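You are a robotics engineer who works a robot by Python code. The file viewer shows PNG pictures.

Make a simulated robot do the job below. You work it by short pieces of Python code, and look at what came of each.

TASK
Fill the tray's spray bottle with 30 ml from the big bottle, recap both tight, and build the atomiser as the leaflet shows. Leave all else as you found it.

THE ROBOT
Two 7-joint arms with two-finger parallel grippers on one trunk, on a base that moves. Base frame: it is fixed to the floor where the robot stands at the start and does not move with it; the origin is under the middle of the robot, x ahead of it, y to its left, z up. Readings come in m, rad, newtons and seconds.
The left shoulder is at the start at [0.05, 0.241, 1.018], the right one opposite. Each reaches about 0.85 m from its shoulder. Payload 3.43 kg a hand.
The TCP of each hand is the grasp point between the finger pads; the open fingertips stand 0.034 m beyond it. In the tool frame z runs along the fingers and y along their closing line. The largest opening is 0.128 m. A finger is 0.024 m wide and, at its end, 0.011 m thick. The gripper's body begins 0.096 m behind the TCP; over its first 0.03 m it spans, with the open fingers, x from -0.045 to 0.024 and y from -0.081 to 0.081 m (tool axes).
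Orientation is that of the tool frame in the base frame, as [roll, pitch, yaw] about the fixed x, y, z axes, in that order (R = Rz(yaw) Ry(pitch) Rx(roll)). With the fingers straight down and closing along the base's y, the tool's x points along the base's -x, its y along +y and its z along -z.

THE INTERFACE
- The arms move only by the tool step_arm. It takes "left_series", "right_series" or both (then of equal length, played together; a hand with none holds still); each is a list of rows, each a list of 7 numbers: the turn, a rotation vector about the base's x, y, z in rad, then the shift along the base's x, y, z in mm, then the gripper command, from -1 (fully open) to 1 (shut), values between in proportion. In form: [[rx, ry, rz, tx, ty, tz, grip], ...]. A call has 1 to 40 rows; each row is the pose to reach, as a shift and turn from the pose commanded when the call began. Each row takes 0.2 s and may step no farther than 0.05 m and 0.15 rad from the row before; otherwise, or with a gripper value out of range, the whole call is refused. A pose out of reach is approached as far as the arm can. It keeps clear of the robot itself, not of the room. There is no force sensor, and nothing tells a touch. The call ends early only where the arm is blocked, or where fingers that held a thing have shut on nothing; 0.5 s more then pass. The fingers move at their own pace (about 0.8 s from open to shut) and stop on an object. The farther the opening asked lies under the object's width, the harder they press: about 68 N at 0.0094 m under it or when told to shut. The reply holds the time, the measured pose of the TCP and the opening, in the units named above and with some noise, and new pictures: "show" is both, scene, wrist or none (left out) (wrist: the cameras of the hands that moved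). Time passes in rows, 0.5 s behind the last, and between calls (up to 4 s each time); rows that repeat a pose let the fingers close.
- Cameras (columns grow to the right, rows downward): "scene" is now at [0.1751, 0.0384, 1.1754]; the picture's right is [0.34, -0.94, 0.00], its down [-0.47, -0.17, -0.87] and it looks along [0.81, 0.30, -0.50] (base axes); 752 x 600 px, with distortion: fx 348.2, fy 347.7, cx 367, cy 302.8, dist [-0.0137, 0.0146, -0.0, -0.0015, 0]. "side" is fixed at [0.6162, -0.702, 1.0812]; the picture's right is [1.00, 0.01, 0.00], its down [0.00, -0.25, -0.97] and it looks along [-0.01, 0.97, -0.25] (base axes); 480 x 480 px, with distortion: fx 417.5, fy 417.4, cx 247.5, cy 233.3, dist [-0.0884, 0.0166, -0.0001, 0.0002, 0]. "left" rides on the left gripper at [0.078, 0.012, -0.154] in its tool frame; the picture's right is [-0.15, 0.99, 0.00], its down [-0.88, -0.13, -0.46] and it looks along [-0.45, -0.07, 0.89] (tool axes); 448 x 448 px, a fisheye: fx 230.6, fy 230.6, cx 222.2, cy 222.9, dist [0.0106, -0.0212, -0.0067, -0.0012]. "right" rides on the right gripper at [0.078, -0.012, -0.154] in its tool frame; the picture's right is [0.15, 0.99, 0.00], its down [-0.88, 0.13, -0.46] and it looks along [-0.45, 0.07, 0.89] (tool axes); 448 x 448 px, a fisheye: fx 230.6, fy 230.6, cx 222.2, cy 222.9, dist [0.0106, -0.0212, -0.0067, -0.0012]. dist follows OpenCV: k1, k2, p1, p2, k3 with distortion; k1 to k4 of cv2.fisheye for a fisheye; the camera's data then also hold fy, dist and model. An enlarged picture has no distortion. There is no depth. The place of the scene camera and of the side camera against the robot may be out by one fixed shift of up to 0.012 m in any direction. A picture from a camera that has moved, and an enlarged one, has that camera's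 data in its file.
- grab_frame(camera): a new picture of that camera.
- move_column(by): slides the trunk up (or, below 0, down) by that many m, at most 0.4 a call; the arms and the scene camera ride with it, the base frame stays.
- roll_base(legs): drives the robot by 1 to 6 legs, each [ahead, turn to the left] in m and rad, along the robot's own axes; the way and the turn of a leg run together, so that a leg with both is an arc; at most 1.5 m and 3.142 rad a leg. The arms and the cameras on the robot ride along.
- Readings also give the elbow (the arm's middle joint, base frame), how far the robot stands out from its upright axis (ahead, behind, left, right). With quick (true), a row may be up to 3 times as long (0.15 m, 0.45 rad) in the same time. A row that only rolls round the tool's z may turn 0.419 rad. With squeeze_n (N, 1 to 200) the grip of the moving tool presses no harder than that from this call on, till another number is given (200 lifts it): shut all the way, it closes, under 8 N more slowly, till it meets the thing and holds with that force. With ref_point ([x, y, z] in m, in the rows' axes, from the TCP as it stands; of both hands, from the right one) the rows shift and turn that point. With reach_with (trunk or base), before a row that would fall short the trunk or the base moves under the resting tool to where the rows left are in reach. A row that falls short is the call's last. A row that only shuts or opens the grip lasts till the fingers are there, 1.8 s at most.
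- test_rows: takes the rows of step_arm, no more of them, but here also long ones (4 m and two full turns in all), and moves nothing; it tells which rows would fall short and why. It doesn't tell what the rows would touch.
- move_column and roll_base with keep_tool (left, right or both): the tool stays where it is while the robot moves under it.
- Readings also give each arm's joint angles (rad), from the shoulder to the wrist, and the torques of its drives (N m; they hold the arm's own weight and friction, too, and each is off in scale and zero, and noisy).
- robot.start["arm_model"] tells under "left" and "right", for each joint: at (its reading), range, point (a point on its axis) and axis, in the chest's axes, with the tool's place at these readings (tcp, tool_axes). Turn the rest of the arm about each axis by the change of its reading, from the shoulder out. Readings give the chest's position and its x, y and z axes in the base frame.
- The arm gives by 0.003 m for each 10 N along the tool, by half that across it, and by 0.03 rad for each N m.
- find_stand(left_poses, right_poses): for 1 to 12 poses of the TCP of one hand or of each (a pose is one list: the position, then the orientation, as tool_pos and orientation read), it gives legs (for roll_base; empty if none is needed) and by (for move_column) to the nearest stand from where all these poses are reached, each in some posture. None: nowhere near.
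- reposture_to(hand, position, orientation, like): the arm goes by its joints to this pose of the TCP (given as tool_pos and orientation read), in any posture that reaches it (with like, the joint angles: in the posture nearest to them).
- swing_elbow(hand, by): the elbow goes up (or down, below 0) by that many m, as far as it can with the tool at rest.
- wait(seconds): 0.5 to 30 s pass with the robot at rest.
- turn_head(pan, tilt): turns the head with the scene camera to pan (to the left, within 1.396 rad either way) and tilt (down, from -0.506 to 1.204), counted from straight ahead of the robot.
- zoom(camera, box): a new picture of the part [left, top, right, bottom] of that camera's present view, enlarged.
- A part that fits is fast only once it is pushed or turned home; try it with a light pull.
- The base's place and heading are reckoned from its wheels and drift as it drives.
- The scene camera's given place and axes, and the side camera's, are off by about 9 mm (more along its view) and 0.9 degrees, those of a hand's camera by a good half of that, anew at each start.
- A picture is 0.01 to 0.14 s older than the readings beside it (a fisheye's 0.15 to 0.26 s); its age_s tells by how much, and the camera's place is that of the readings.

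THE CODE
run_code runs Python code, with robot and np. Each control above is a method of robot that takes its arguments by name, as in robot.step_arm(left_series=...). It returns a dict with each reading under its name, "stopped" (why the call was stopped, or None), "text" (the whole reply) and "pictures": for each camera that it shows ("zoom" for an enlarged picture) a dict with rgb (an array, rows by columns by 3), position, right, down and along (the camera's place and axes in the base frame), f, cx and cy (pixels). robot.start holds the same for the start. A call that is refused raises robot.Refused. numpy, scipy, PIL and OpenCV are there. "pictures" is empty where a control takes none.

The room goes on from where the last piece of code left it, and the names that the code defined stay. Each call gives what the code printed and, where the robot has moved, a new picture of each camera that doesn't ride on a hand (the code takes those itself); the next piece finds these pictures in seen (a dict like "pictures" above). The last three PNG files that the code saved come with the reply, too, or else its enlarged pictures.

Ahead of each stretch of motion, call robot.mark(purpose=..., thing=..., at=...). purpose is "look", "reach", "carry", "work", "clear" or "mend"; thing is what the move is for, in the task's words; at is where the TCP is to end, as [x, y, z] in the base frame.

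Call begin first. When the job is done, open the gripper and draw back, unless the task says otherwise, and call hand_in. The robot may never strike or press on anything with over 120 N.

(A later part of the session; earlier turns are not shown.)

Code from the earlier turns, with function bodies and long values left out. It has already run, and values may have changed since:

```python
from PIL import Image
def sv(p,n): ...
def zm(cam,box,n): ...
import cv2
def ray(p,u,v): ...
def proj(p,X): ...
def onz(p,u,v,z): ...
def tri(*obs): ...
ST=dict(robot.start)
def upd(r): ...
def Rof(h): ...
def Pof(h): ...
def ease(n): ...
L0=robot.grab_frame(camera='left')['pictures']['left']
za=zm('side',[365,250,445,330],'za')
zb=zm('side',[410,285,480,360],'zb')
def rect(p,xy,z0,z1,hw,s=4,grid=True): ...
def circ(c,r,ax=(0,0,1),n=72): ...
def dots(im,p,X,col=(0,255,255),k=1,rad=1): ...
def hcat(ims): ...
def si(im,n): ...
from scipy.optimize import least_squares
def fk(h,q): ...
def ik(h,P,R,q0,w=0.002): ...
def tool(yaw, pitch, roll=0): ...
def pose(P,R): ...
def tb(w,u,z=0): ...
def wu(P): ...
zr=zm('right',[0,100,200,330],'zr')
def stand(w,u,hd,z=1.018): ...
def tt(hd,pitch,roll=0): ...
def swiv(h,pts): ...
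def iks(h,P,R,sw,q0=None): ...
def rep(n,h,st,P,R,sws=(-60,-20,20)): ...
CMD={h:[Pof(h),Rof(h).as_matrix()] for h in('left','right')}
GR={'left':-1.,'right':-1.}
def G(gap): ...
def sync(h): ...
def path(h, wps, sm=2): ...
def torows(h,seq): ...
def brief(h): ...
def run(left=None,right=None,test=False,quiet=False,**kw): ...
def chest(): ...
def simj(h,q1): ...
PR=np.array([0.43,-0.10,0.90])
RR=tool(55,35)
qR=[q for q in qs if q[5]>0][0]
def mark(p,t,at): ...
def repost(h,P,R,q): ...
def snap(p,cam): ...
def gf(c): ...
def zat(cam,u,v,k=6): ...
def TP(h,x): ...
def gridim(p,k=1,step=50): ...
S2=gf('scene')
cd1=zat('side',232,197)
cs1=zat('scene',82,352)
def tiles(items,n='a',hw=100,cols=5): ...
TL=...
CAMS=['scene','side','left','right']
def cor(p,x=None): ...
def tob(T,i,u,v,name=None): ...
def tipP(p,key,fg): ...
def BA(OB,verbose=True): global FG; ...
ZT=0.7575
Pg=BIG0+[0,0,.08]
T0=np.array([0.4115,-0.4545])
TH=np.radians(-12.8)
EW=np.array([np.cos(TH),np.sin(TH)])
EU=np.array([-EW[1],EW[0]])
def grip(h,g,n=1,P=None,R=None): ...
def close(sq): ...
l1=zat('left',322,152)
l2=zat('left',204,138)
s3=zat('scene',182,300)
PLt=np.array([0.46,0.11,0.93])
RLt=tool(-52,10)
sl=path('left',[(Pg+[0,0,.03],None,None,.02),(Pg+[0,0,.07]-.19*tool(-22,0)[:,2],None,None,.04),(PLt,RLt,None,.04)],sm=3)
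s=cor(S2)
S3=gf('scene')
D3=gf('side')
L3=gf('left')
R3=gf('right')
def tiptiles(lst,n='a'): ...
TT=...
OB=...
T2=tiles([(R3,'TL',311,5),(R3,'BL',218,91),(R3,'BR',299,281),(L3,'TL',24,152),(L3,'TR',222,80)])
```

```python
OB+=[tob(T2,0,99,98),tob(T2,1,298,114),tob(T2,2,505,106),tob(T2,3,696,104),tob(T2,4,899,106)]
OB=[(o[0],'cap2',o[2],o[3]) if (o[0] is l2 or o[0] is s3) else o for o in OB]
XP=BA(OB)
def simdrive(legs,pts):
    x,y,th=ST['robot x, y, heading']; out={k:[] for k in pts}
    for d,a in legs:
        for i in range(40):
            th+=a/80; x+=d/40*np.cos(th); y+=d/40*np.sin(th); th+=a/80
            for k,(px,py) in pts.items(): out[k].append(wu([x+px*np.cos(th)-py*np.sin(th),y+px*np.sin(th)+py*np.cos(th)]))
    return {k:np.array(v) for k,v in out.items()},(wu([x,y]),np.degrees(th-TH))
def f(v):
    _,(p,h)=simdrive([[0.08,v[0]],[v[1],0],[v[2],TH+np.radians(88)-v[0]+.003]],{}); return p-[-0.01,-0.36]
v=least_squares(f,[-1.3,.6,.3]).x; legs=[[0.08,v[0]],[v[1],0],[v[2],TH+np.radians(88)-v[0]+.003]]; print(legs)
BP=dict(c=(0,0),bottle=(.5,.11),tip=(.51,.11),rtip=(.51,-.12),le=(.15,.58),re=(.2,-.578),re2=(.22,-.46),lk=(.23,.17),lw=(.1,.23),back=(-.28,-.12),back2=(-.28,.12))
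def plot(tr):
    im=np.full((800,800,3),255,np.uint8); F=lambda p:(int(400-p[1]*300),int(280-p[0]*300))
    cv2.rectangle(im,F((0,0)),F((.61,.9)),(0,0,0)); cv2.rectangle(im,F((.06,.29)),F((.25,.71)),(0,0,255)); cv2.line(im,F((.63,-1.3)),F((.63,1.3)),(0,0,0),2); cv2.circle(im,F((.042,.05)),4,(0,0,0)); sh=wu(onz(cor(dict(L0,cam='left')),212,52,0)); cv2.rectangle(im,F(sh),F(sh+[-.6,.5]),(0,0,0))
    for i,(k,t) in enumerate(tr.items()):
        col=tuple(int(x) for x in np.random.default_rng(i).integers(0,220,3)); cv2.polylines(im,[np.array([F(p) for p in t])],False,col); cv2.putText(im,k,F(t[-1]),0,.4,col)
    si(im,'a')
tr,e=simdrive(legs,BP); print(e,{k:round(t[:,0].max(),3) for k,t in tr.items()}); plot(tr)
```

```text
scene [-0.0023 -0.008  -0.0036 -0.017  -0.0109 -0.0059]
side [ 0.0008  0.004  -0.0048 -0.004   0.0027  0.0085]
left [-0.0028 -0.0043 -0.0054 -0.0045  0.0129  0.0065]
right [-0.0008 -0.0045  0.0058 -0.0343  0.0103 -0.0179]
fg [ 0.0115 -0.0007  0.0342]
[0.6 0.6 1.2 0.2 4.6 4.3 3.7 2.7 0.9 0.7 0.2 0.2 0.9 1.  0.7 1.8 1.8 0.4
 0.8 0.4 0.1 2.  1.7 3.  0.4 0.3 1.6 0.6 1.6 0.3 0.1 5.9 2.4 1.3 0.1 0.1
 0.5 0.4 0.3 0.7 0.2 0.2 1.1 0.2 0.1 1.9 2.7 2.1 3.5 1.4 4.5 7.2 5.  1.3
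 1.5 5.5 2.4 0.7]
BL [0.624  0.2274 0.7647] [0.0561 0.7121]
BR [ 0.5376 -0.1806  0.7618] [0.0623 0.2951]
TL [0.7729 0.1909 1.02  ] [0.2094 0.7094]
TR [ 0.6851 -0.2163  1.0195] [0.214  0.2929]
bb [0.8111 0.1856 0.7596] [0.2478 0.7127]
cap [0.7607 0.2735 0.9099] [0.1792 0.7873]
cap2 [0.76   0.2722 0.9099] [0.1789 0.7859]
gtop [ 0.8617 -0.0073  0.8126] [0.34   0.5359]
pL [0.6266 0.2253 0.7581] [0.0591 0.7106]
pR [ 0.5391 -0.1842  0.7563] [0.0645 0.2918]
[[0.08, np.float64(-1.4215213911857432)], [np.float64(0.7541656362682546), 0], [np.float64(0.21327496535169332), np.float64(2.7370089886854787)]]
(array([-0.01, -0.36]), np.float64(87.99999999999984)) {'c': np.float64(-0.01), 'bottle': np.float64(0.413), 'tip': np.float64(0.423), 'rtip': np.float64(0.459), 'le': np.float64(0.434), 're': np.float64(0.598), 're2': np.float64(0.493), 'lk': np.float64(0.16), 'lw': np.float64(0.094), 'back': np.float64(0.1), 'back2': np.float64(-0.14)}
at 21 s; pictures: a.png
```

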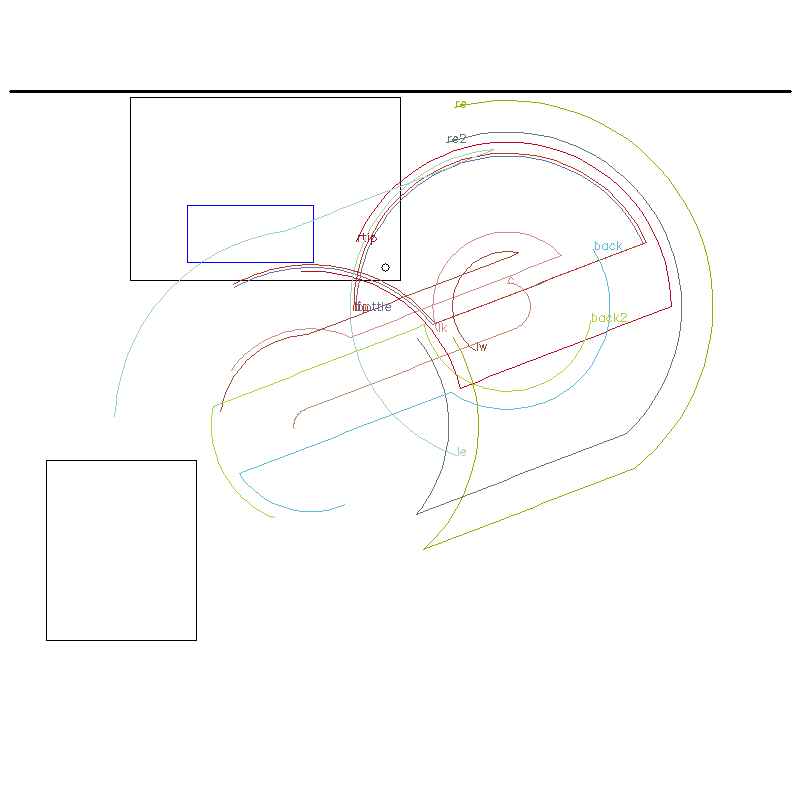

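```python
COR={c:np.zeros(9) for c in CAMS}
def cor(p,x=None):
    x=COR[p['cam']] if x is None else x
    A=np.stack([p['right'],p['down'],p['along']],1); q=dict(p); q['position']=p['position']+A@x[:3]; B=A@cv2.Rodrigues(np.array(x[3:6],float))[0]
    q['right'],q['down'],q['along']=B.T; q['f']=p['f']*(1+x[6]); q['fy']=p.get('fy',p['f'])*(1+x[6]); q['cx']=p['cx']+x[7]*p['f']; q['cy']=p['cy']+x[8]*p['f']; return q
def BA(OB):
    global FG
    names=sorted({o[1] for o in OB if isinstance(o[1],str)}); X0=[tri(*[(o[0],o[2],o[3]) for o in OB if o[1]==n])[0] for n in names]; N=9*len(CAMS)
    sig={c:[.003,.003,.004,.006,.006,.006,.01,.01,.01] if c in('left','right') else [.008,.008,.01,.01,.01,.01,.005,.005,.005] if c in('scene','side') else [.05,.02,.05,.02,.05,.02,.003,.003,.003] for c in CAMS}
    def f(x):
        C={c:x[9*i:9*i+9] for i,c in enumerate(CAMS)}; fg=x[N:N+3]; X=x[N+3:].reshape(-1,3); r=[]
        for p,key,u,v in OB:
            P=X[names.index(key)] if isinstance(key,str) else tipP(p,key,fg); q=cor(p,C[p['cam']]); o,d=ray(q,u,v); L=np.linalg.norm(P-o)
            e=(P-o)-d*L; s=0.0003 if (not isinstance(key,str) and key[0]==p['cam']) else 0.0005+0.0012*L
            r+=list(e/s)
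        return np.r_[r,np.concatenate([C[c]/sig[c] for c in CAMS]),(fg-[.0115,.0005,.034])/[.0007,.0007,.0007]]
    s=least_squares(f,np.r_[np.zeros(N),.0115,.0005,.034,np.ravel(X0)],x_scale=.01)
    for i,c in enumerate(CAMS): COR[c]=s.x[9*i:9*i+9]; print(c,COR[c])
    FG=s.x[N:N+3]; print('fg',FG); X=dict(zip(names,s.x[N+3:].reshape(-1,3)))
    print(np.round(np.linalg.norm(s.fun[:3*len(OB)].reshape(-1,3),axis=1),1))
    for n in names: print(n,X[n],wu(X[n]))
    return X
XP=BA(OB)
print([(t['f'],t['age_s']) for t in TT[8:]+T2])
legs=[[0.08,-1.58],[0.66,0],[0.30,1.36]]
tr,e=simdrive(legs+[[0.14,1.57],[0.1,0]],BP); print(e,{k:round(t[:,0].max(),3) for k,t in tr.items()}); plot(tr); print(simdrive(legs,{})[1])
```

```text
scene [-0.0004 -0.0087 -0.005  -0.0167 -0.0097 -0.005   0.0055  0.0061 -0.0027]
side [ 0.001   0.0047 -0.0027 -0.0011  0.0021  0.0105 -0.0028 -0.0005 -0.0027]
left [-0.0027 -0.0069 -0.0027  0.0011  0.0085  0.0048 -0.0077 -0.0047 -0.0173]
right [-0.0018 -0.0041  0.002  -0.0372  0.0126 -0.0166  0.0199 -0.0026  0.0065]
fg [ 0.0115 -0.0008  0.0346]
[0.8 0.4 0.5 0.4 4.3 4.  3.2 2.5 1.1 0.9 0.3 0.3 0.6 0.8 0.9 0.9 1.2 0.3
 0.6 0.5 0.4 1.9 0.3 2.7 0.5 0.6 1.6 0.3 1.5 0.4 0.6 5.  2.5 0.9 0.2 0.2
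 0.1 0.1 0.  0.  0.1 0.2 1.1 0.  0.1 1.6 2.7 2.1 2.5 1.1 4.3 6.8 4.5 2.4
 2.2 5.  2.3 0.7]
BL [0.6249 0.227  0.7622] [0.0572 0.7118]
BR [ 0.5377 -0.1798  0.7607] [0.0622 0.2958]
TL [0.7735 0.1913 1.0194] [0.2099 0.7099]
TR [ 0.685  -0.2155  1.0188] [0.2138 0.2936]
bb [0.8105 0.1864 0.7573] [0.2471 0.7134]
cap [0.761  0.2738 0.9089] [0.1794 0.7876]
cap2 [0.7596 0.2722 0.9104] [0.1784 0.7857]
gtop [ 0.8616 -0.0072  0.8115] [0.3398 0.5359]
pL [0.6263 0.2258 0.7574] [0.0588 0.7109]
pR [ 0.539  -0.1831  0.7557] [0.0642 0.2929]
[(1166.8, 0.16), (1002.8, 0.16), (712.3, 0.236), (656.9, 0.236), (742.3, 0.236), (238.7, 0.236), (934.1, 0.236), (1119.8, 0.236), (422.8, 0.16), (872.2, 0.16)]
(array([ 0.0061, -0.317 ]), np.float64(89.97741500412181)) {'c': np.float64(0.006), 'bottle': np.float64(0.417), 'tip': np.float64(0.427), 'rtip': np.float64(0.468), 'le': np.float64(0.306), 're': np.float64(0.613), 're2': np.float64(0.508), 'lk': np.float64(0.147), 'lw': np.float64(0.017), 'back': np.float64(0.126), 'back2': np.float64(-0.114)}
(array([-0.0831, -0.5061]), np.float64(0.023041168582548503))
at 21 s; pictures: a.png
```

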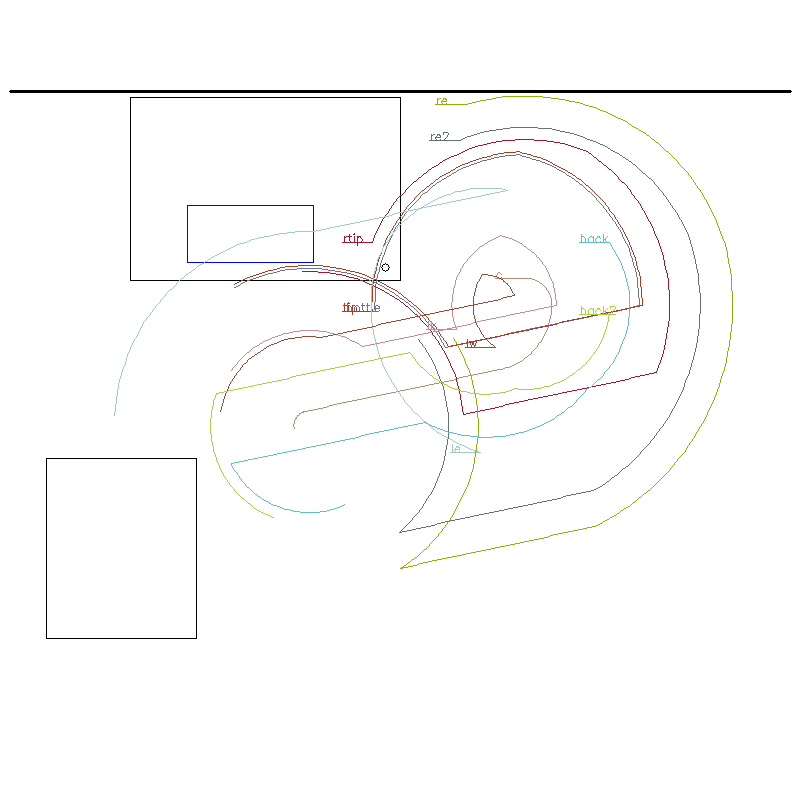

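```python
upd(robot.wait(seconds=0.5))
bad=[t for t in TL if t['cam']=='left']+TT+T2+[cd1,cs1]
OB=[o for o in OB if not any(o[0] is b for b in bad)]
S3=gf('scene');D3=gf('side');L3=gf('left');R3=gf('right')
TT=tiptiles([(S3,('left',1,1)),(S3,('right',1,1)),(S3,('right',-1,1)),(S3,('right',1,-1)),(D3,('left',1,-1)),(D3,('left',-1,-1)),(L3,('right',1,1)),(L3,('right',1,-1)),(R3,('left',1,1)),(R3,('left',1,-1)),(R3,('left',-1,-1))])
T2=tiles([(R3,'TL',311,7),(R3,'BL',218,91),(R3,'BR',299,281),(L3,'TL',24,152),(L3,'TR',222,80)],'b')
brief('right')
```

```text
right P [ 0.4302 -0.0995  0.9011] wu [-0.0604  0.3503] err mm [0.2 0.5 1.1] rot err [ 0.001 -0.     0.003] gap 0.1279
   q [0.942, 1.087, -0.798, 2.358, -1.82, 0.962, 0.218] tq [11.38, 4.84, 4.18, 0.82, -0.23, -1.23, -0.12] elbow [-0.211 -0.107] 0.9374 chest z 1.0162 t 21.6
at 22 s; pictures: scene, side, a.png, b.png
```

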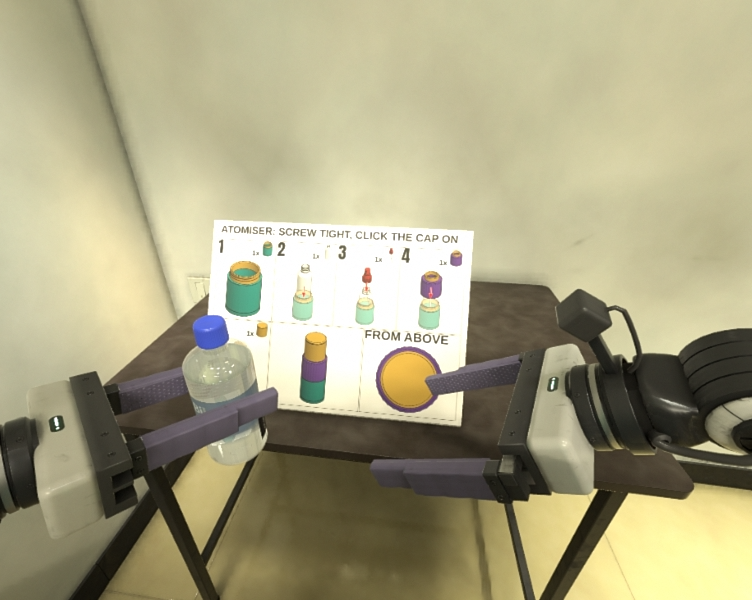

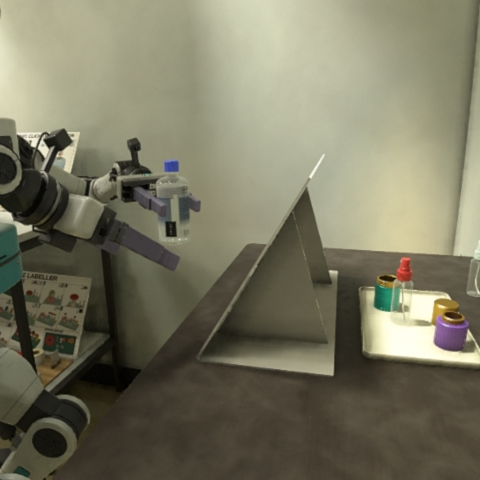

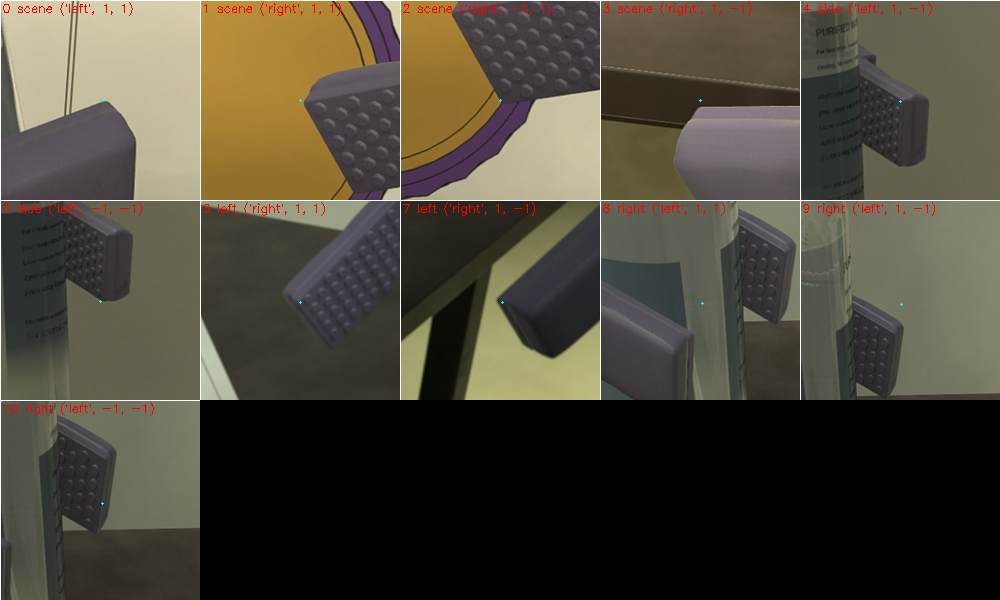

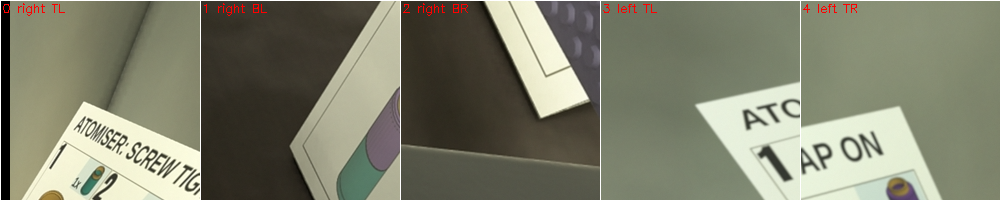

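```python
OB+=[tob(TT,i,*uv) for i,uv in enumerate([(106,100),(303,102),(502,104),(697,107),(912,97),(110,301),(296,303),(497,298),(693,335),(892,328),(97,531)])]
OB+=[tob(T2,i,*uv) for i,uv in enumerate([(83,101),(290,146),(540,118),(696,104),(899,106)])]
from collections import Counter
cnt=Counter(o[1] for o in OB if isinstance(o[1],str)); OB=[o for o in OB if not isinstance(o[1],str) or cnt[o[1]]>1]
XP=BA(OB)
```

```text
scene [-0.0042 -0.0062 -0.0054 -0.0093 -0.0061 -0.0117 -0.0003  0.0012 -0.0018]
side [ 0.0013  0.0006 -0.0049 -0.0055 -0.0005  0.0009 -0.0009  0.0004 -0.002 ]
left [-0.0028 -0.0041 -0.0071 -0.0029  0.0077  0.005  -0.0074 -0.0057 -0.0027]
right [-0.0005  0.0014  0.0005 -0.0046  0.0045  0.0001  0.002  -0.0047 -0.0027]
fg [0.0115 0.0003 0.0334]
[0.4 0.3 0.3 0.3 0.6 0.3 0.3 0.2 0.1 0.3 0.2 0.4 0.1 0.2 0.4 0.3 0.1 0.1
 0.8 0.7 0.2 0.2 0.1 0.2 0.3 0.4 0.9 0.3 0.5 1.  0.8 0.2 0.5 1.1 1.9 1.9
 0.5 0.6 0.4 1.  0.7 0.2]
BL [0.6244 0.2249 0.7623] [0.0571 0.7097]
BR [ 0.5366 -0.1852  0.7633] [0.0623 0.2903]
TL [0.7673 0.1924 1.0232] [0.2036 0.7097]
TR [ 0.6831 -0.2156  1.0226] [0.212  0.2931]
cap [0.7567 0.2715 0.9122] [0.1758 0.7844]
cap2 [0.7598 0.2723 0.9106] [0.1786 0.7859]
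gtop [ 0.8597 -0.0067  0.8146] [0.3379 0.536 ]
pR [ 0.5392 -0.1857  0.7581] [0.065  0.2904]
at 22 s; pictures: none, as the robot has not moved
```

```python
print('furniture',wu(onz(cor(zr),81,42,0)),wu(onz(cor(zr),66,2,0)),wu(onz(cor(zr),10,2,0)))
legs=[[0.06,-1.75],[0.47,0],[0.52,1.53]]
tr,e=simdrive(legs+[[0.14,1.57],[0.1,0]],BP); print(e,{k:round(t[:,0].max(),3) for k,t in tr.items()}); plot(tr); print(simdrive(legs,{})[1])
```

```text
furniture [-0.5367 -1.1964] [-0.6297 -1.2246] [-0.5436 -1.443 ]
(array([-0.0078, -0.286 ]), np.float64(89.97741500412182)) {'c': np.float64(-0.008), 'bottle': np.float64(0.403), 'tip': np.float64(0.413), 'rtip': np.float64(0.454), 'le': np.float64(0.186), 're': np.float64(0.599), 're2': np.float64(0.495), 'lk': np.float64(0.133), 'lw': np.float64(0.003), 'back': np.float64(0.112), 'back2': np.float64(-0.128)}
(array([-0.097 , -0.4752]), np.float64(0.023041168582564407))
at 22 s; pictures: a.png
```

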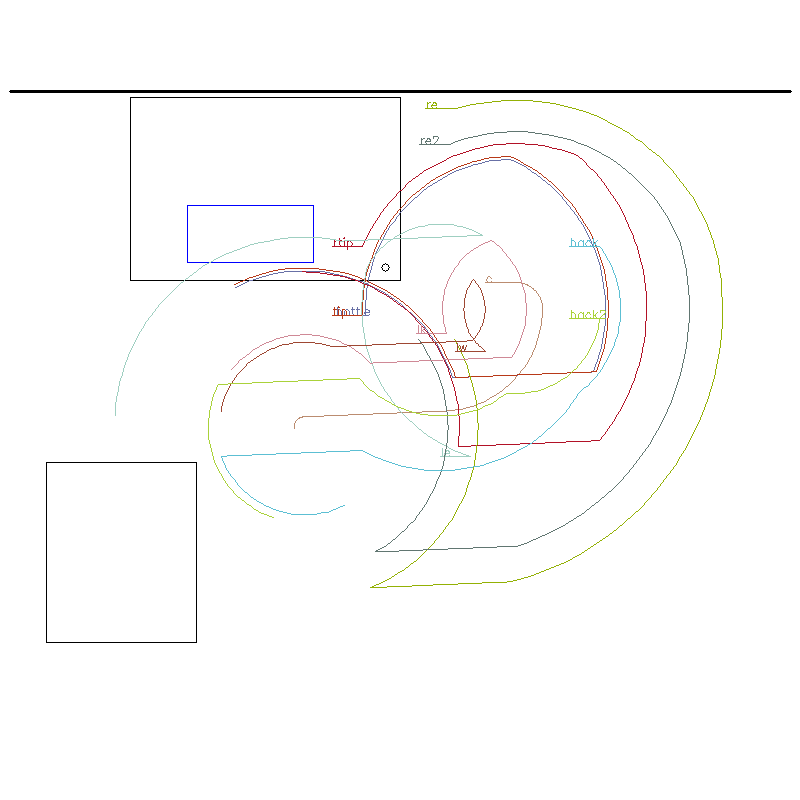

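```python
mark('carry','big bottle',tb(-0.11,0.17,0.93))
r=upd(robot.swing_elbow(hand='left',by=0.17)); print(r['stopped']); brief('left')
r=upd(robot.roll_base(legs=[[0.036,-1.05]])); print(r['stopped'],ST['robot x, y, heading'],ST['stands out']); brief('left')
L4=gf('left'); im=gridim(L4,2)
tr,e=simdrive([[0.024,-0.70],[0.47,0],[0.52,1.53]],BP)
dots(im,L4,[tb(*p,0) for p in tr['re']],k=2); dots(im,L4,[tb(*p,0.94) for p in tr['re']],(255,0,0),k=2); si(im,'a')
```

```text
None
left P [0.4605 0.1119 0.9304] wu [-0.0777  0.5632] err mm [0.5 1.9 0.4] rot err [0.001 0.    0.004] gap 0.0634
   q [1.513, 1.326, -1.7, 2.335, -2.852, 0.126, 1.159] tq [9.03, 0.36, 8.03, 0.89, -0.15, -0.66, 0.0] elbow [-0.482  0.909] 1.0112 chest z 1.0185 t 23.9
None [0.0319, -0.0169, -1.074] [0.516, 0.28, 0.6, 0.578]
left P [ 0.3479 -0.3681  0.9316] wu [-0.0812  0.0702] err mm [-112.1 -478.1    1.6] rot err [ 0.     0.001 -1.072] gap 0.0634
   q [1.52, 1.328, -1.705, 2.337, -2.84, 0.124, 1.15] tq [9.12, 0.92, 7.85, 0.82, -0.28, -0.86, 0.03] elbow [0.029 0.587] 1.0113 chest z 1.019 t 27.1
at 27 s; pictures: scene, side, a.png
```

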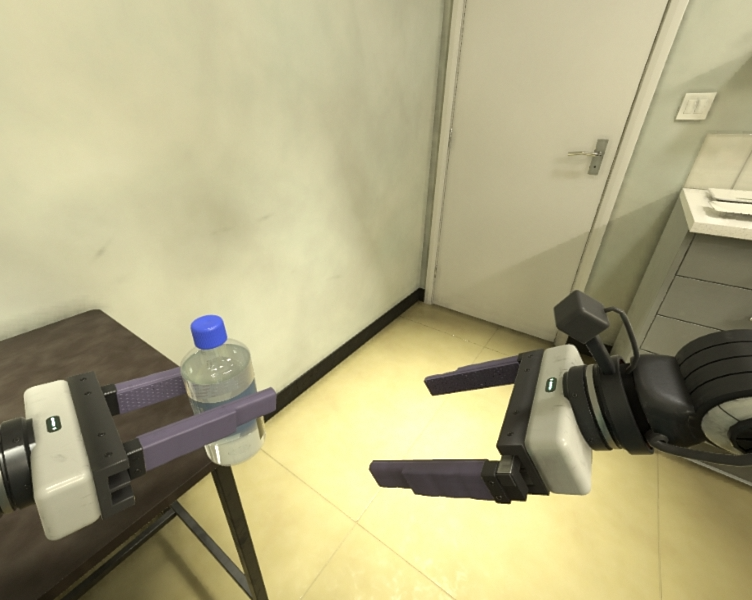

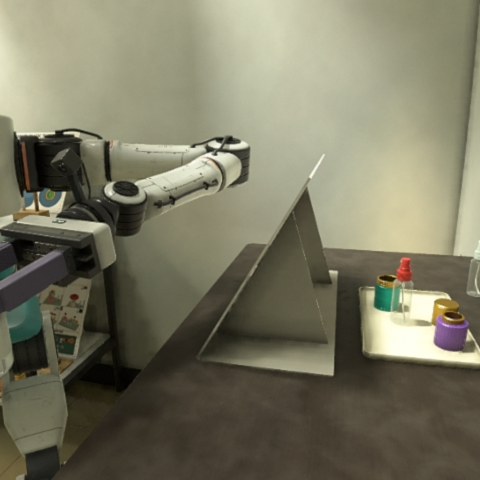

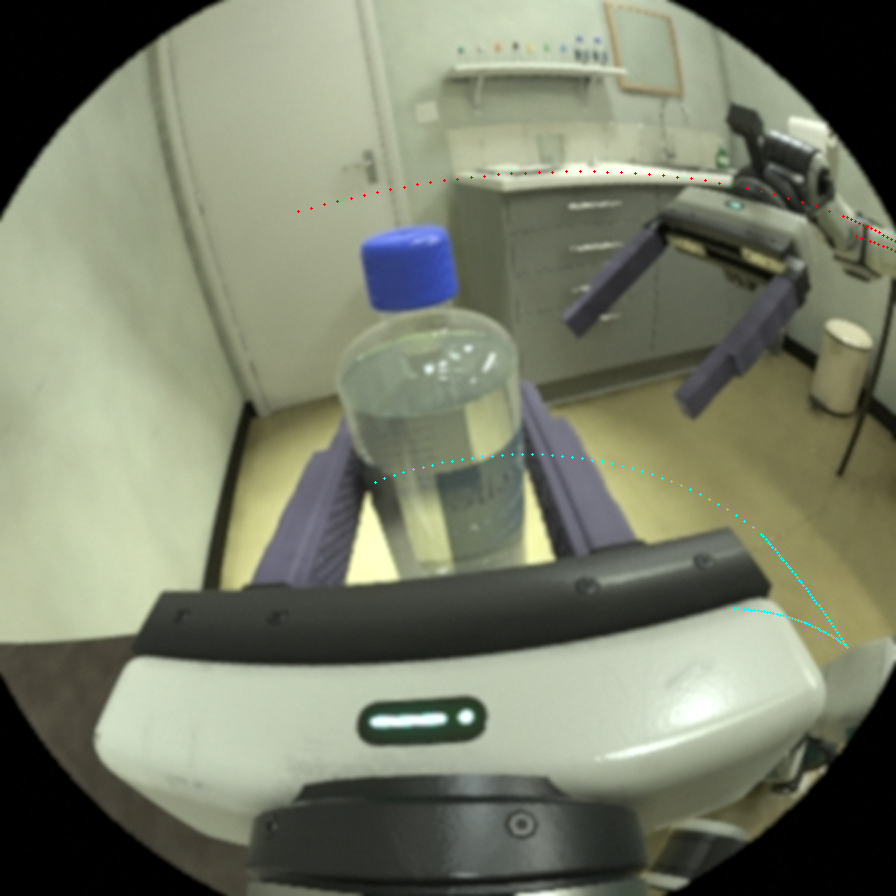

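```python
p=wu(onz(L4,421,237,0)); print('leg',p,np.linalg.norm(tr['re']-p,axis=1).min())
p2=wu(onz(L4,251,92,0.88)); print('top corner',p2,np.linalg.norm(tr['re']-p2,axis=1).min(), wu(onz(L4,275,203,0)),wu(onz(L4,335,187,0)))
if np.linalg.norm(tr['re']-p,axis=1).min()>0.15:
    r=upd(robot.roll_base(legs=[[0.024,-0.675],[0.45,0],[0.52,1.53]])); print(r['stopped'],ST['robot x, y, heading'],wu(ST['robot x, y, heading']))
    upd(robot.wait(seconds=0.5)); S5=gf('scene'); R5=gf('right'); si(gridim(R5,2),'a')
```

```text
leg [-1.561  -0.4175] 0.5410387464743928
top corner [-0.5662 -1.3171] 0.32120609385504123 [-0.6697 -1.2595] [-1.2906 -1.2876]
None [0.2022, -0.8835, -0.251] [-0.1091 -0.4647]
at 36 s; pictures: scene, side, a.png
```

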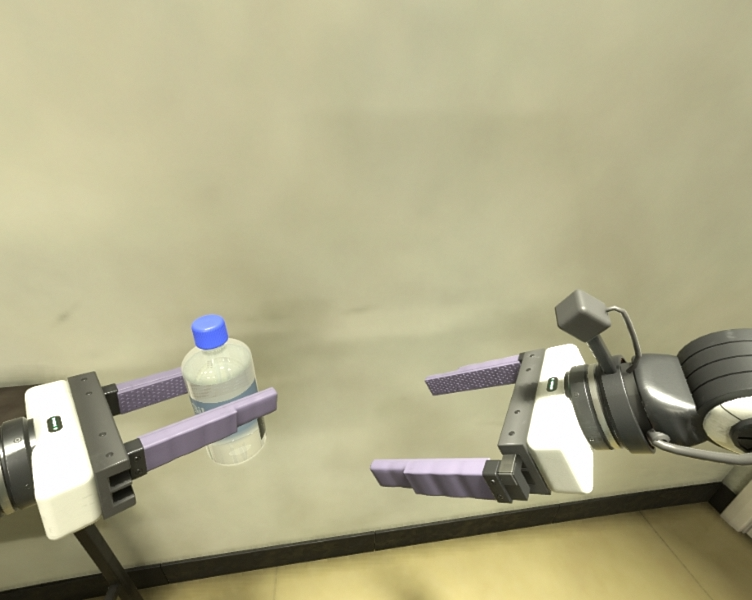

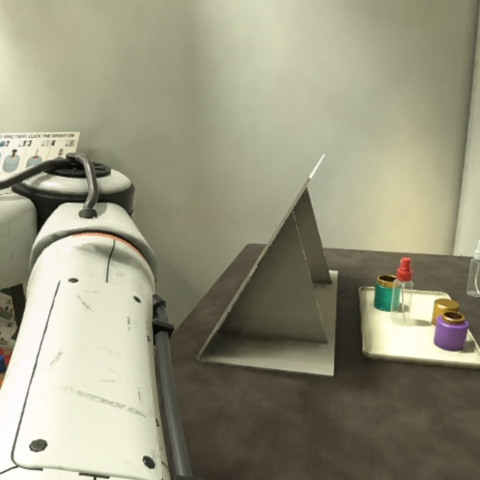

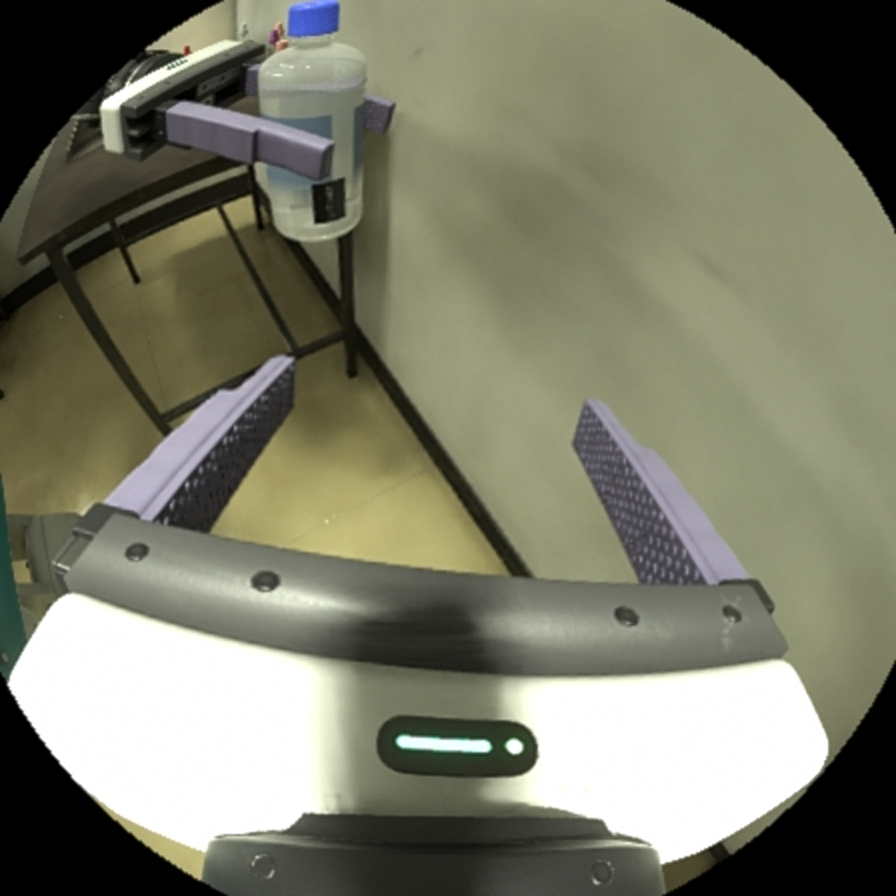

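```python
s=cor(S5); r_=cor(R5)
print([wu(onz(s,*uv,0)) for uv in[(160,585),(375,550),(640,511)]])
print([wu(onz(r_,*uv,0)) for uv in[(190,192),(253,286)]],'corner',wu(onz(r_,9,129,ZT)),'edge',wu(onz(r_,100,79,ZT)),'leg',wu(onz(r_,176,188,0)))
print(ST['stands out'],ST['right_elbow'])
```

```text
[array([0.6048, 0.0412]), array([ 0.6222, -0.5749]), array([ 0.642 , -1.4847])]
[array([0.6094, 0.0018]), array([ 0.6191, -0.5986])] corner [ 0.0099 -0.0126] edge [0.308  0.0149] leg [0.5528 0.0621]
[0.516, 0.28, 0.6, 0.578] [0.254, -1.4255, 0.9365]
at 36 s; pictures: none, as the robot has not moved
```

```python
turn=TH+np.radians(90.5)-ST['robot x, y, heading'][2]
v=least_squares(lambda v:simdrive([[v[0],turn],[v[1],0]],{})[1][0]-[-0.014,-0.285],[.14,.1]).x
legs=[[float(v[0]),float(turn)],[float(v[1]),0]]; tr,e=simdrive(legs,BP); print(legs,e,tr['re'][:,0].max())
r=upd(robot.roll_base(legs=legs)); print(r['stopped'],ST['robot x, y, heading'],wu(ST['robot x, y, heading']))
upd(robot.turn_head(pan=-0.5,tilt=0.8)); upd(robot.wait(seconds=0.5))
S6=gf('scene'); R6=gf('right'); L6=gf('left'); si(hcat([gridim(L6,2),gridim(R6,2)]),'a')
```

```text
[[0.1496423469214847, 1.607120828799594], [0.08589233026527644, 0]] (array([-0.014, -0.285]), np.float64(90.49999999999991)) 0.593817770560197
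None [0.3223, -0.7256, 1.431] [-0.0269 -0.2841]
at 43 s; pictures: scene, side, a.png
```

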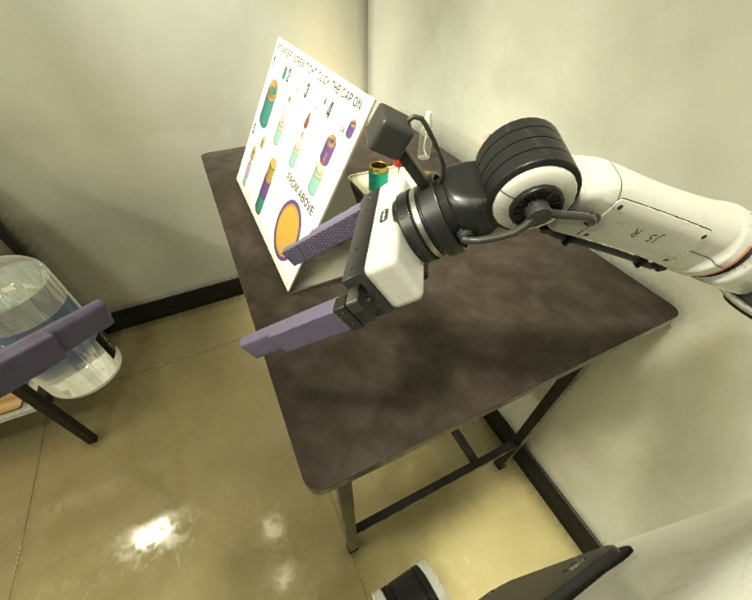

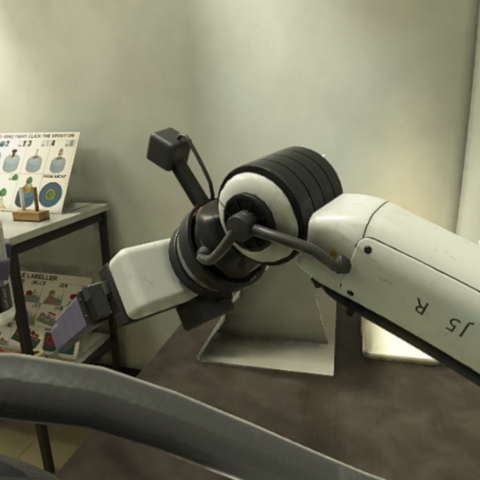

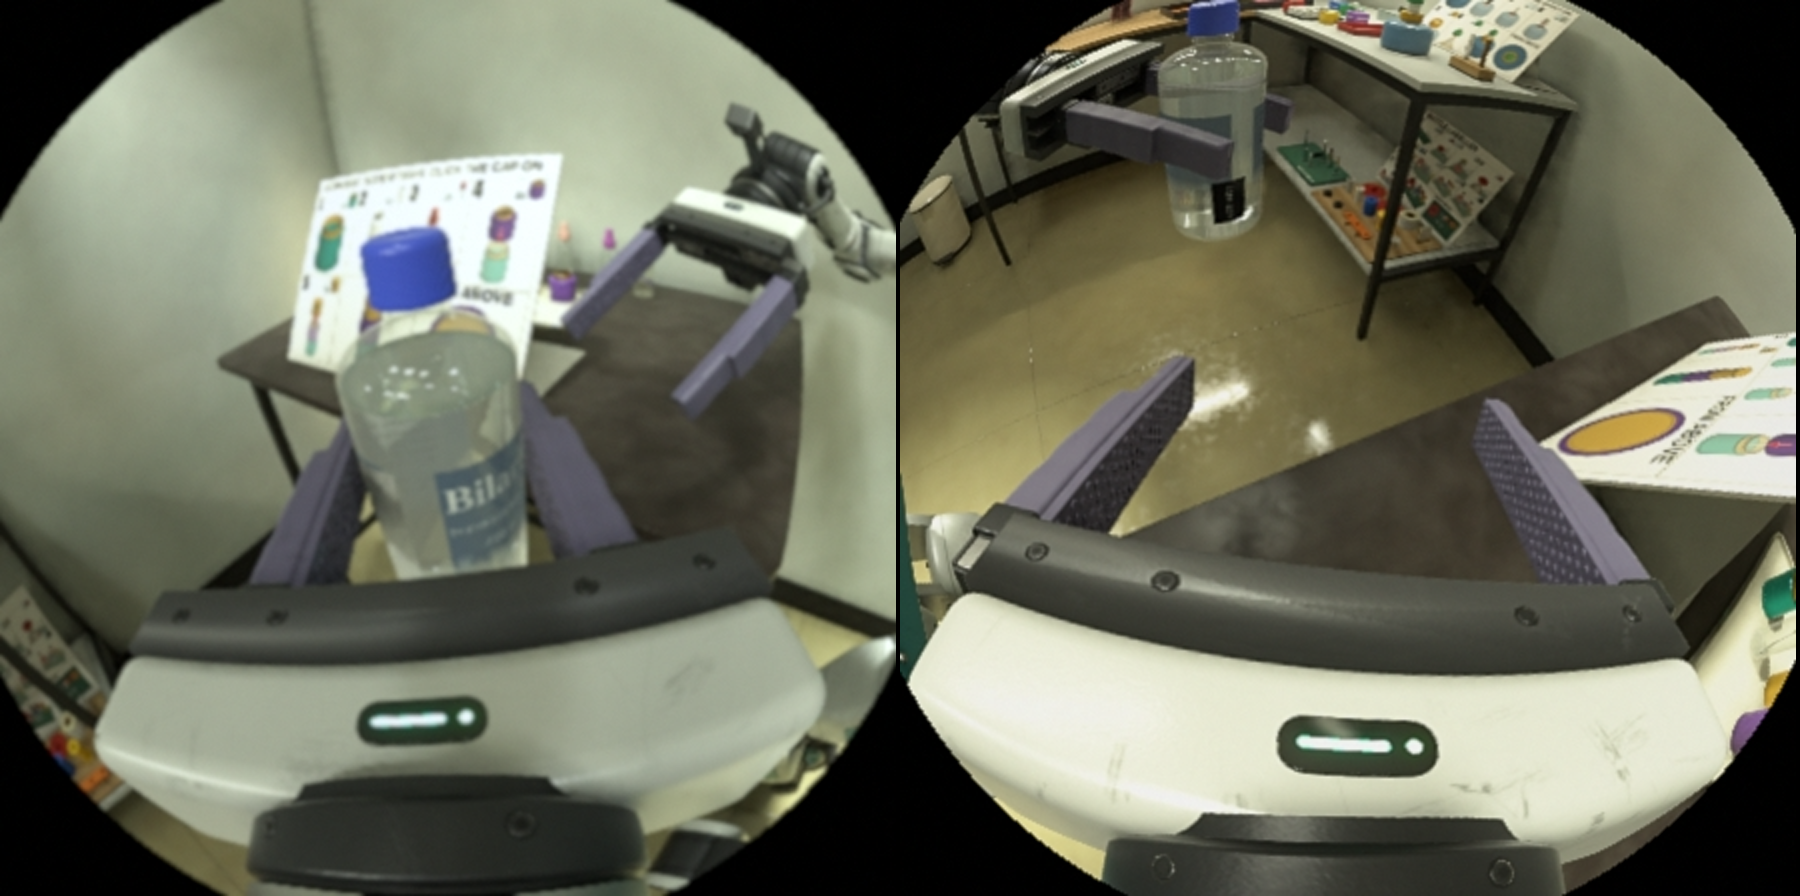

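```python
T3=tiles([(S6,'TL',279,37),(S6,'TR',374,98),(S6,'BL',236,179),(S6,'BR',288,291),(S6,'gtop',378,166),(L6,'TL',161,89),(L6,'TR',281,77),(L6,'BL',144,179),(L6,'ptop',281,138),(L6,'third',304,116)])
```

```text
at 43 s; pictures: a.png
```

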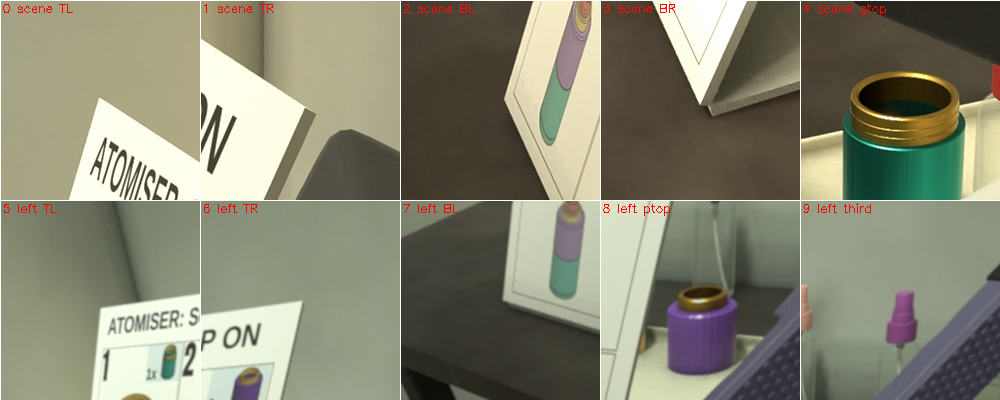

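```python
DR=np.zeros(3); cor0=cor; tipP0=tipP; PIV=np.array([0.7,-0.1,0]); T0w=T0.copy(); THw=TH
def Rz(a): return np.array([[np.cos(a),-np.sin(a),0],[np.sin(a),np.cos(a),0],[0,0,1]])
def w2e(P,dr=None):
    dr=DR if dr is None else dr; return Rz(dr[2])@(np.array(P)-PIV)+PIV+[dr[0],dr[1],0]
def st0(p): return 'odo' not in p or abs(p['odo'][2]+0.003)<.002 and abs(p['odo'][0]-.0041)<.002
def cor(p,x=None,dr=None):
    q=cor0(p,x); dr=DR if dr is None else dr
    if p['cam']=='side' or st0(p):
        q['position']=w2e(q['position'],dr)
        for k in('right','down','along'): q[k]=Rz(dr[2])@q[k]
    return q
def tipP(p,key,fg,dr=None):
    P=tipP0(p,key,fg); return w2e(P,dr) if st0(p) else P
def BA(OB,show=True):
    global FG,DR
    names=sorted({o[1] for o in OB if isinstance(o[1],str)}); X0=[tri(*[(cor(o[0]),o[2],o[3]) for o in OB if o[1]==n])[0] for n in names]; N=36
    sig={c:[.003,.003,.004,.006,.006,.006,.004,.004,.004] if c in('left','right') else [.008,.008,.01,.01,.01,.01,.004,.004,.004] for c in CAMS}
    def f(x):
        C={c:x[9*i:9*i+9] for i,c in enumerate(CAMS)}; fg=x[N:N+3]; dr=x[N+3:N+6]; X=x[N+6:].reshape(-1,3); r=[]
        for p,key,u,v in OB:
            P=X[names.index(key)] if isinstance(key,str) else tipP(p,key,fg,dr); q=cor(p,C[p['cam']],dr); o,d=ray(q,u,v); L=np.linalg.norm(P-o)
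            e=(P-o)-d*L; s=0.0003 if (not isinstance(key,str) and key[0]==p['cam']) else 0.0005+0.0012*L
            r+=list(e/s)
        return np.r_[r,np.concatenate([C[c]/sig[c] for c in CAMS]),(fg-[.0115,.0005,.034])/[.0007,.0007,.0007]]
    s=least_squares(f,np.r_[np.concatenate([COR[c] for c in CAMS]),FG,DR,np.ravel(X0)],x_scale=.01,loss='soft_l1',max_nfev=15)
    for i,c in enumerate(CAMS): COR[c]=s.x[9*i:9*i+9]; print(c,COR[c])
    FG=s.x[N:N+3]; DR=s.x[N+3:N+6]; print('fg',FG,'dr',DR); X=dict(zip(names,s.x[N+6:].reshape(-1,3)))
    print(np.round(np.linalg.norm(s.fun[:3*len(OB)].reshape(-1,3),axis=1),1))
    global T0,TH,EW,EU
    T0=w2e(np.r_[T0w,0])[:2]; TH=THw+DR[2]; EW=np.array([np.cos(TH),np.sin(TH)]); EU=np.array([-EW[1],EW[0]])
    for n in names: print(n,X[n],wu(X[n]))
    return X
OB+=[tob(T3,i,*uv) for i,uv in enumerate([(99,98),(305,106),(505,99),(701,104),(905,95),(101,308),(302,301),(503,300),(703,294)])]+[tob(T3,3,712,116,'pR'),(zb,'ptop',287.5,195)]
XP=BA(OB)
print(wu(ST['robot x, y, heading']),np.degrees(ST['robot x, y, heading'][2]-TH))
s=cor(S6); print([wu(onz(s,*uv,ZT)) for uv in[(300,474),(270,378),(205,165),(340,485),(500,405),(665,322)]])
```

```text
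scene [-0.0044 -0.0059 -0.0058 -0.0091 -0.0064 -0.0131 -0.0002  0.0004 -0.0009]
side [ 0.0005 -0.0009 -0.0062 -0.008   0.0007  0.0001 -0.0007  0.0003 -0.0012]
left [-0.0026 -0.0026 -0.0091  0.0005  0.0115  0.0051 -0.002  -0.0007 -0.0001]
right [-0.      0.0017 -0.     -0.0063  0.0053 -0.0006  0.0006 -0.0015 -0.    ]
fg [0.0116 0.0004 0.0331] dr [-0.0217  0.0092  0.0267]
[0.4 0.1 0.5 0.3 0.5 0.2 0.1 0.2 0.  0.3 0.2 0.5 0.  0.4 0.1 0.3 0.1 0.
 0.7 0.3 0.2 0.4 0.1 0.2 0.6 0.3 1.  0.2 0.5 1.  0.7 0.3 1.1 1.1 1.7 2.
 0.4 0.3 0.4 1.1 0.8 0.8 0.3 0.3 0.5 0.1 0.9 0.4 0.6 0.1 0.2 0.2 0.2]
BL [0.5924 0.2309 0.7636] [0.0556 0.7083]
BR [ 0.5173 -0.1807  0.7635] [0.0625 0.29  ]
TL [0.7376 0.2035 1.023 ] [0.2035 0.7098]
TR [ 0.6643 -0.2061  1.0233] [0.2116 0.2938]
cap [0.7255 0.2826 0.912 ] [0.1761 0.785 ]
cap2 [0.728  0.2832 0.9106] [0.1784 0.7861]
gtop [0.8364 0.0052 0.8155] [0.3391 0.5347]
pR [ 0.5198 -0.1811  0.7583] [0.065  0.2901]
ptop [ 0.8952 -0.1334  0.8103] [0.4239 0.4103]
[-0.0222 -0.282 ] 93.26273520035353
[array([-0.0008,  0.0192]), array([-0.0018,  0.1494]), array([-0.0043,  0.8258]), array([ 0.0344, -0.0087]), array([ 0.2478, -0.0055]), array([ 0.5648, -0.0002])]
at 43 s; pictures: none, as the robot has not moved
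```

```python
ZT=0.759; ZTR=0.762
D6=gf('side')
def boxpts(x,y,z,st=.008):
    g=[np.linspace(a,b,max(2,int(abs(b-a)/st)+1)) for a,b in(x,y,z)]; P=np.stack(np.meshgrid(*g,indexing='ij'),-1)
    m=np.zeros(P.shape[:3],int); m[[0,-1]]+=1; m[:,[0,-1]]+=1; m[:,:,[0,-1]]+=1
    return P[m>=2],P[m>=1]
def gparts(h,gap):
    a=gap/2; cy=.012 if h=='left' else -.012; B=[]
    for s in(1,-1): B+=[((-.012,.012),(s*a,s*(a+.011)),(-.01,.034),.004),((-.012,.012),(s*a,s*(a+.017)),(-.096,-.01),.006)]
    B+=[((-.045,.024),(-.081,.081),(-.126,-.096),.012),((-.045,.026),(-.081,.081),(-.16,-.126),.012),((-.04,.04),(-.04,.04),(-.275,-.16),.015),((.06,.1),(cy-.02,cy+.02),(-.19,-.15),.012),((-.065,-.04),(-.025,.025),(-.185,-.155),.012)]
    return B
def gpts(h,gap,e=1): return np.vstack([boxpts(*b)[e] for b in gparts(h,gap)])
E_=np.vstack([boxpts(*b[:3],.003)[0] for b in gparts('right',.128)])@Rof('right').as_matrix().T+Pof('right')
a=gridim(D6,2); dots(a,cor(D6),E_,k=2); b=gridim(S6,2); dots(b,cor(S6),E_,k=2); si(hcat([a[200:800,:800],b[150:750,450:1250]]),'a')
SPR=onz(cor(za),205.5,417,ZTR); GRN=np.r_[XP['gtop'][:2],ZTR]; PUR=np.r_[XP['ptop'][:2],ZTR]; print(wu(SPR),wu(onz(cor(za),125,333,ZTR)),wu(onz(cor(zb),263,378,ZTR)))
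print(wu(tri((cor(T3[9]),102,133),(cor(l1),258,5))[0]))
```

```text
[0.358  0.4791] [0.3398 0.5341] [0.4241 0.4101]
[0.5346 0.3665]
at 43 s; pictures: a.png
```

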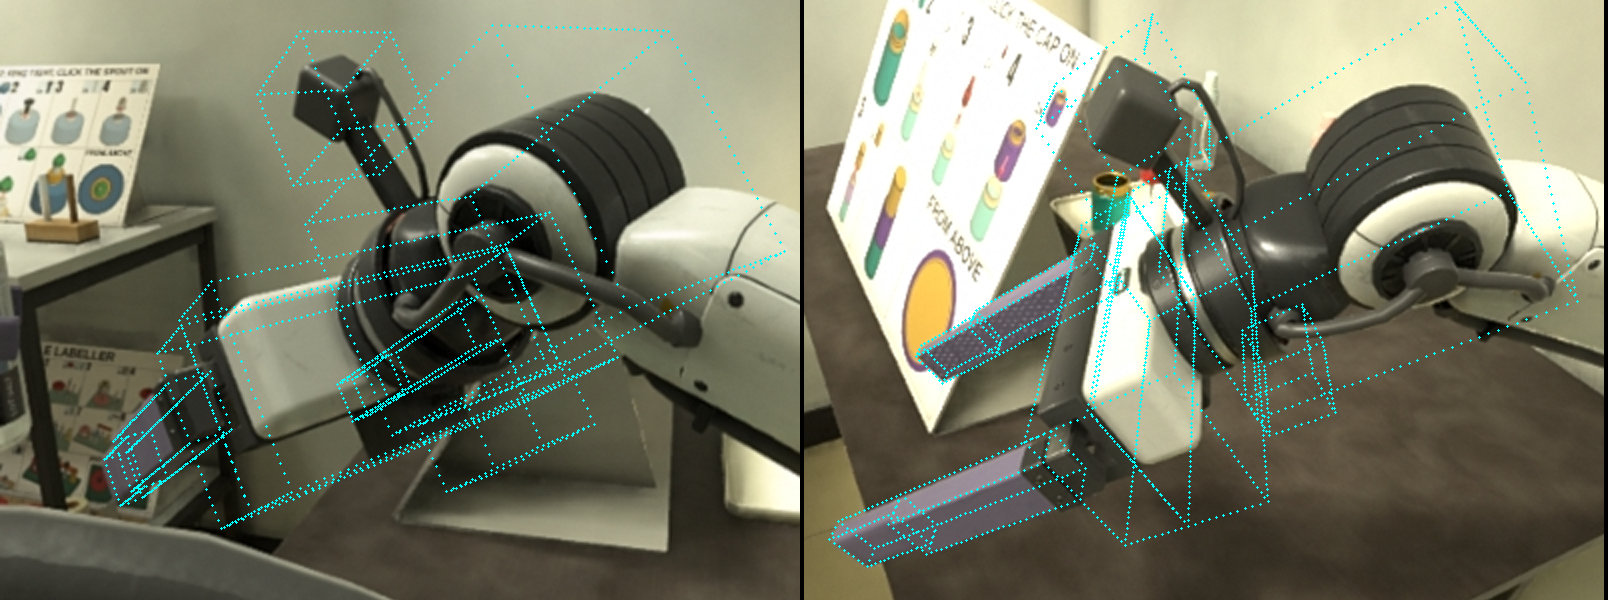

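```python
from scipy.spatial import cKDTree
def gparts(h,gap):
    a=gap/2; cy=.012 if h=='left' else -.012; B=[]
    for s in(1,-1): B+=[((-.012,.012),(s*a,s*(a+.011)),(-.01,.034),.003),((-.012,.012),(s*a,s*(a+.017)),(-.096,-.01),.006)]
    B+=[((-.025,.025),(-.081,.081),(-.15,-.096),.01),((-.047,-.024),(-.04,.04),(-.155,-.105),.01),((-.038,.038),(-.042,.042),(-.275,-.15),.012),((.06,.097),(cy-.017,cy+.017),(-.185,-.148),.01)]
    return B
def cyl(P,c,r,z0,z1):
    a=np.linalg.norm(P[:,:2]-c[:2],axis=1)-r; b=np.maximum(c[2]+z0-P[:,2],P[:,2]-c[2]-z1); return np.hypot(np.maximum(a,0),np.maximum(b,0))+np.minimum(np.maximum(a,b),0)
SH=dict(big=[(.032,0,.13),(.0145,.13,.165)],spray=[(.0163,0,.072),(.012,.072,.092),(.009,.092,.111)],green=[(.0226,0,.046),(.02,.046,.054)],purple=[(.0228,0,.041),(.016,.041,.049)],gold=[(.02,0,.04)],third=[(.018,0,.13)],pink=[(.018,0,.13)],white=[(.018,0,.13)],blue=[(.0145,0,.021)])
GLD=onz(cor(zb),244,118,ZTR+.038); print('gold',wu(GLD))
OBJ=dict(spray=SPR,green=GRN,purple=PUR,gold=np.r_[GLD[:2],ZTR],third=tb(.535,.366,ZT),pink=tb(.57,.48,ZT),white=tb(.53,.635,ZT))
def sdfs(P):
    W=(P[:,:2]-T0)@EW; U=(P[:,:2]-T0)@EU; Z=P[:,2]; d={}
    def cb(*a): A=np.stack(a); return np.linalg.norm(np.maximum(A,0),axis=0)+np.minimum(A.max(0),0)
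    d['table']=cb(-W,-.008-U,Z-ZT); d['wall']=0.625-W
    fr=-(W-.055)*.866+(Z-.762)*.5; bk=W-(.26-(Z-ZT)*.16); d['leaflet']=cb(np.maximum(np.maximum(fr,bk),Z-1.025),.288-U,U-.712)
    d['tray']=cb(np.abs(W-.385)-.095,np.abs(U-.49)-.145,Z-ZT-.012)
    for k,c in OBJ.items(): d[k]=np.min([cyl(P,c,*s) for s in SH[k]],0)
    return d
def check(h,sq,skip=(),gap=None,extra=None,other=None,thr=.04):
    best={}; 
    for i,(p,R,g) in enumerate(sq):
        X=gpts(h,gap if gap else (1-g)*.064)
        if extra is not None: X=np.vstack([X,extra])
        X=X@R.T+p; d={k:v.min() for k,v in sdfs(X).items()}
        oh='left' if h=='right' else 'right'
        po,Ro,go=(other[min(i,len(other)-1)] if other else (*CMD[oh],GR[oh]))
        d['otherhand']=cKDTree(gpts(oh,ST[oh+'_finger_gap'] if go>.95 else (1-go)*.064)@Ro.T+po).query(X,distance_upper_bound=.1)[0].min()
        for k,v in d.items():
            if k not in skip and v<best.get(k,(thr,))[0]: best[k]=(round(float(v),4),i)
    print(h,len(sq),best)
sync('left');sync('right')
def level(h,hd,pitch): return tt(hd,pitch)
SP=tb(.085,.085,ZT); GP=tb(.17,.08,ZT); BPo=tb(.10,.19,ZT); CP=tb(.235,.16,ZT)
RB=tt(0,10); up=lambda z:np.array([0,0,z])
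sl=path('left',[(BPo+up(.11),RB,None,.03),(BPo+up(.086),RB,None,.012),(BPo+up(.0783),RB,None,.004)],sm=2)
Rs=tt(88,33); Ps=SPR+up(.048)-.018*Rs[:,2]
sr=path('right',[(tb(.24,.16,.92),tt(125,35),None,.04),(tb(.35,.27,.90),tt(95,33),G(.07),.04),(Ps-.085*Rs[:,2],Rs,G(.06),.035)],sm=3)
sl=grip('left',1.,4)+sl
check('left',sl,gap=.063,other=sr); check('right',sr,other=sl); check('right',[(Ps,Rs,G(.06))])
run(left=sl,right=sr+[(Ps,Rs,G(.06))],test=True)
```

```text
gold [0.4301 0.4806]
left 19 {}
right 16 {'leaflet': (0.0329, 15), 'purple': (0.0288, 15)}
right 1 {'table': (0.0322, 0), 'leaflet': (0.028, 0), 'tray': (0.0202, 0), 'spray': (0.0137, 0), 'green': (0.0139, 0), 'purple': (0.0199, 0), 'gold': (0.011, 0)}
19 every row is in reach
at 43 s; pictures: scene, side
```

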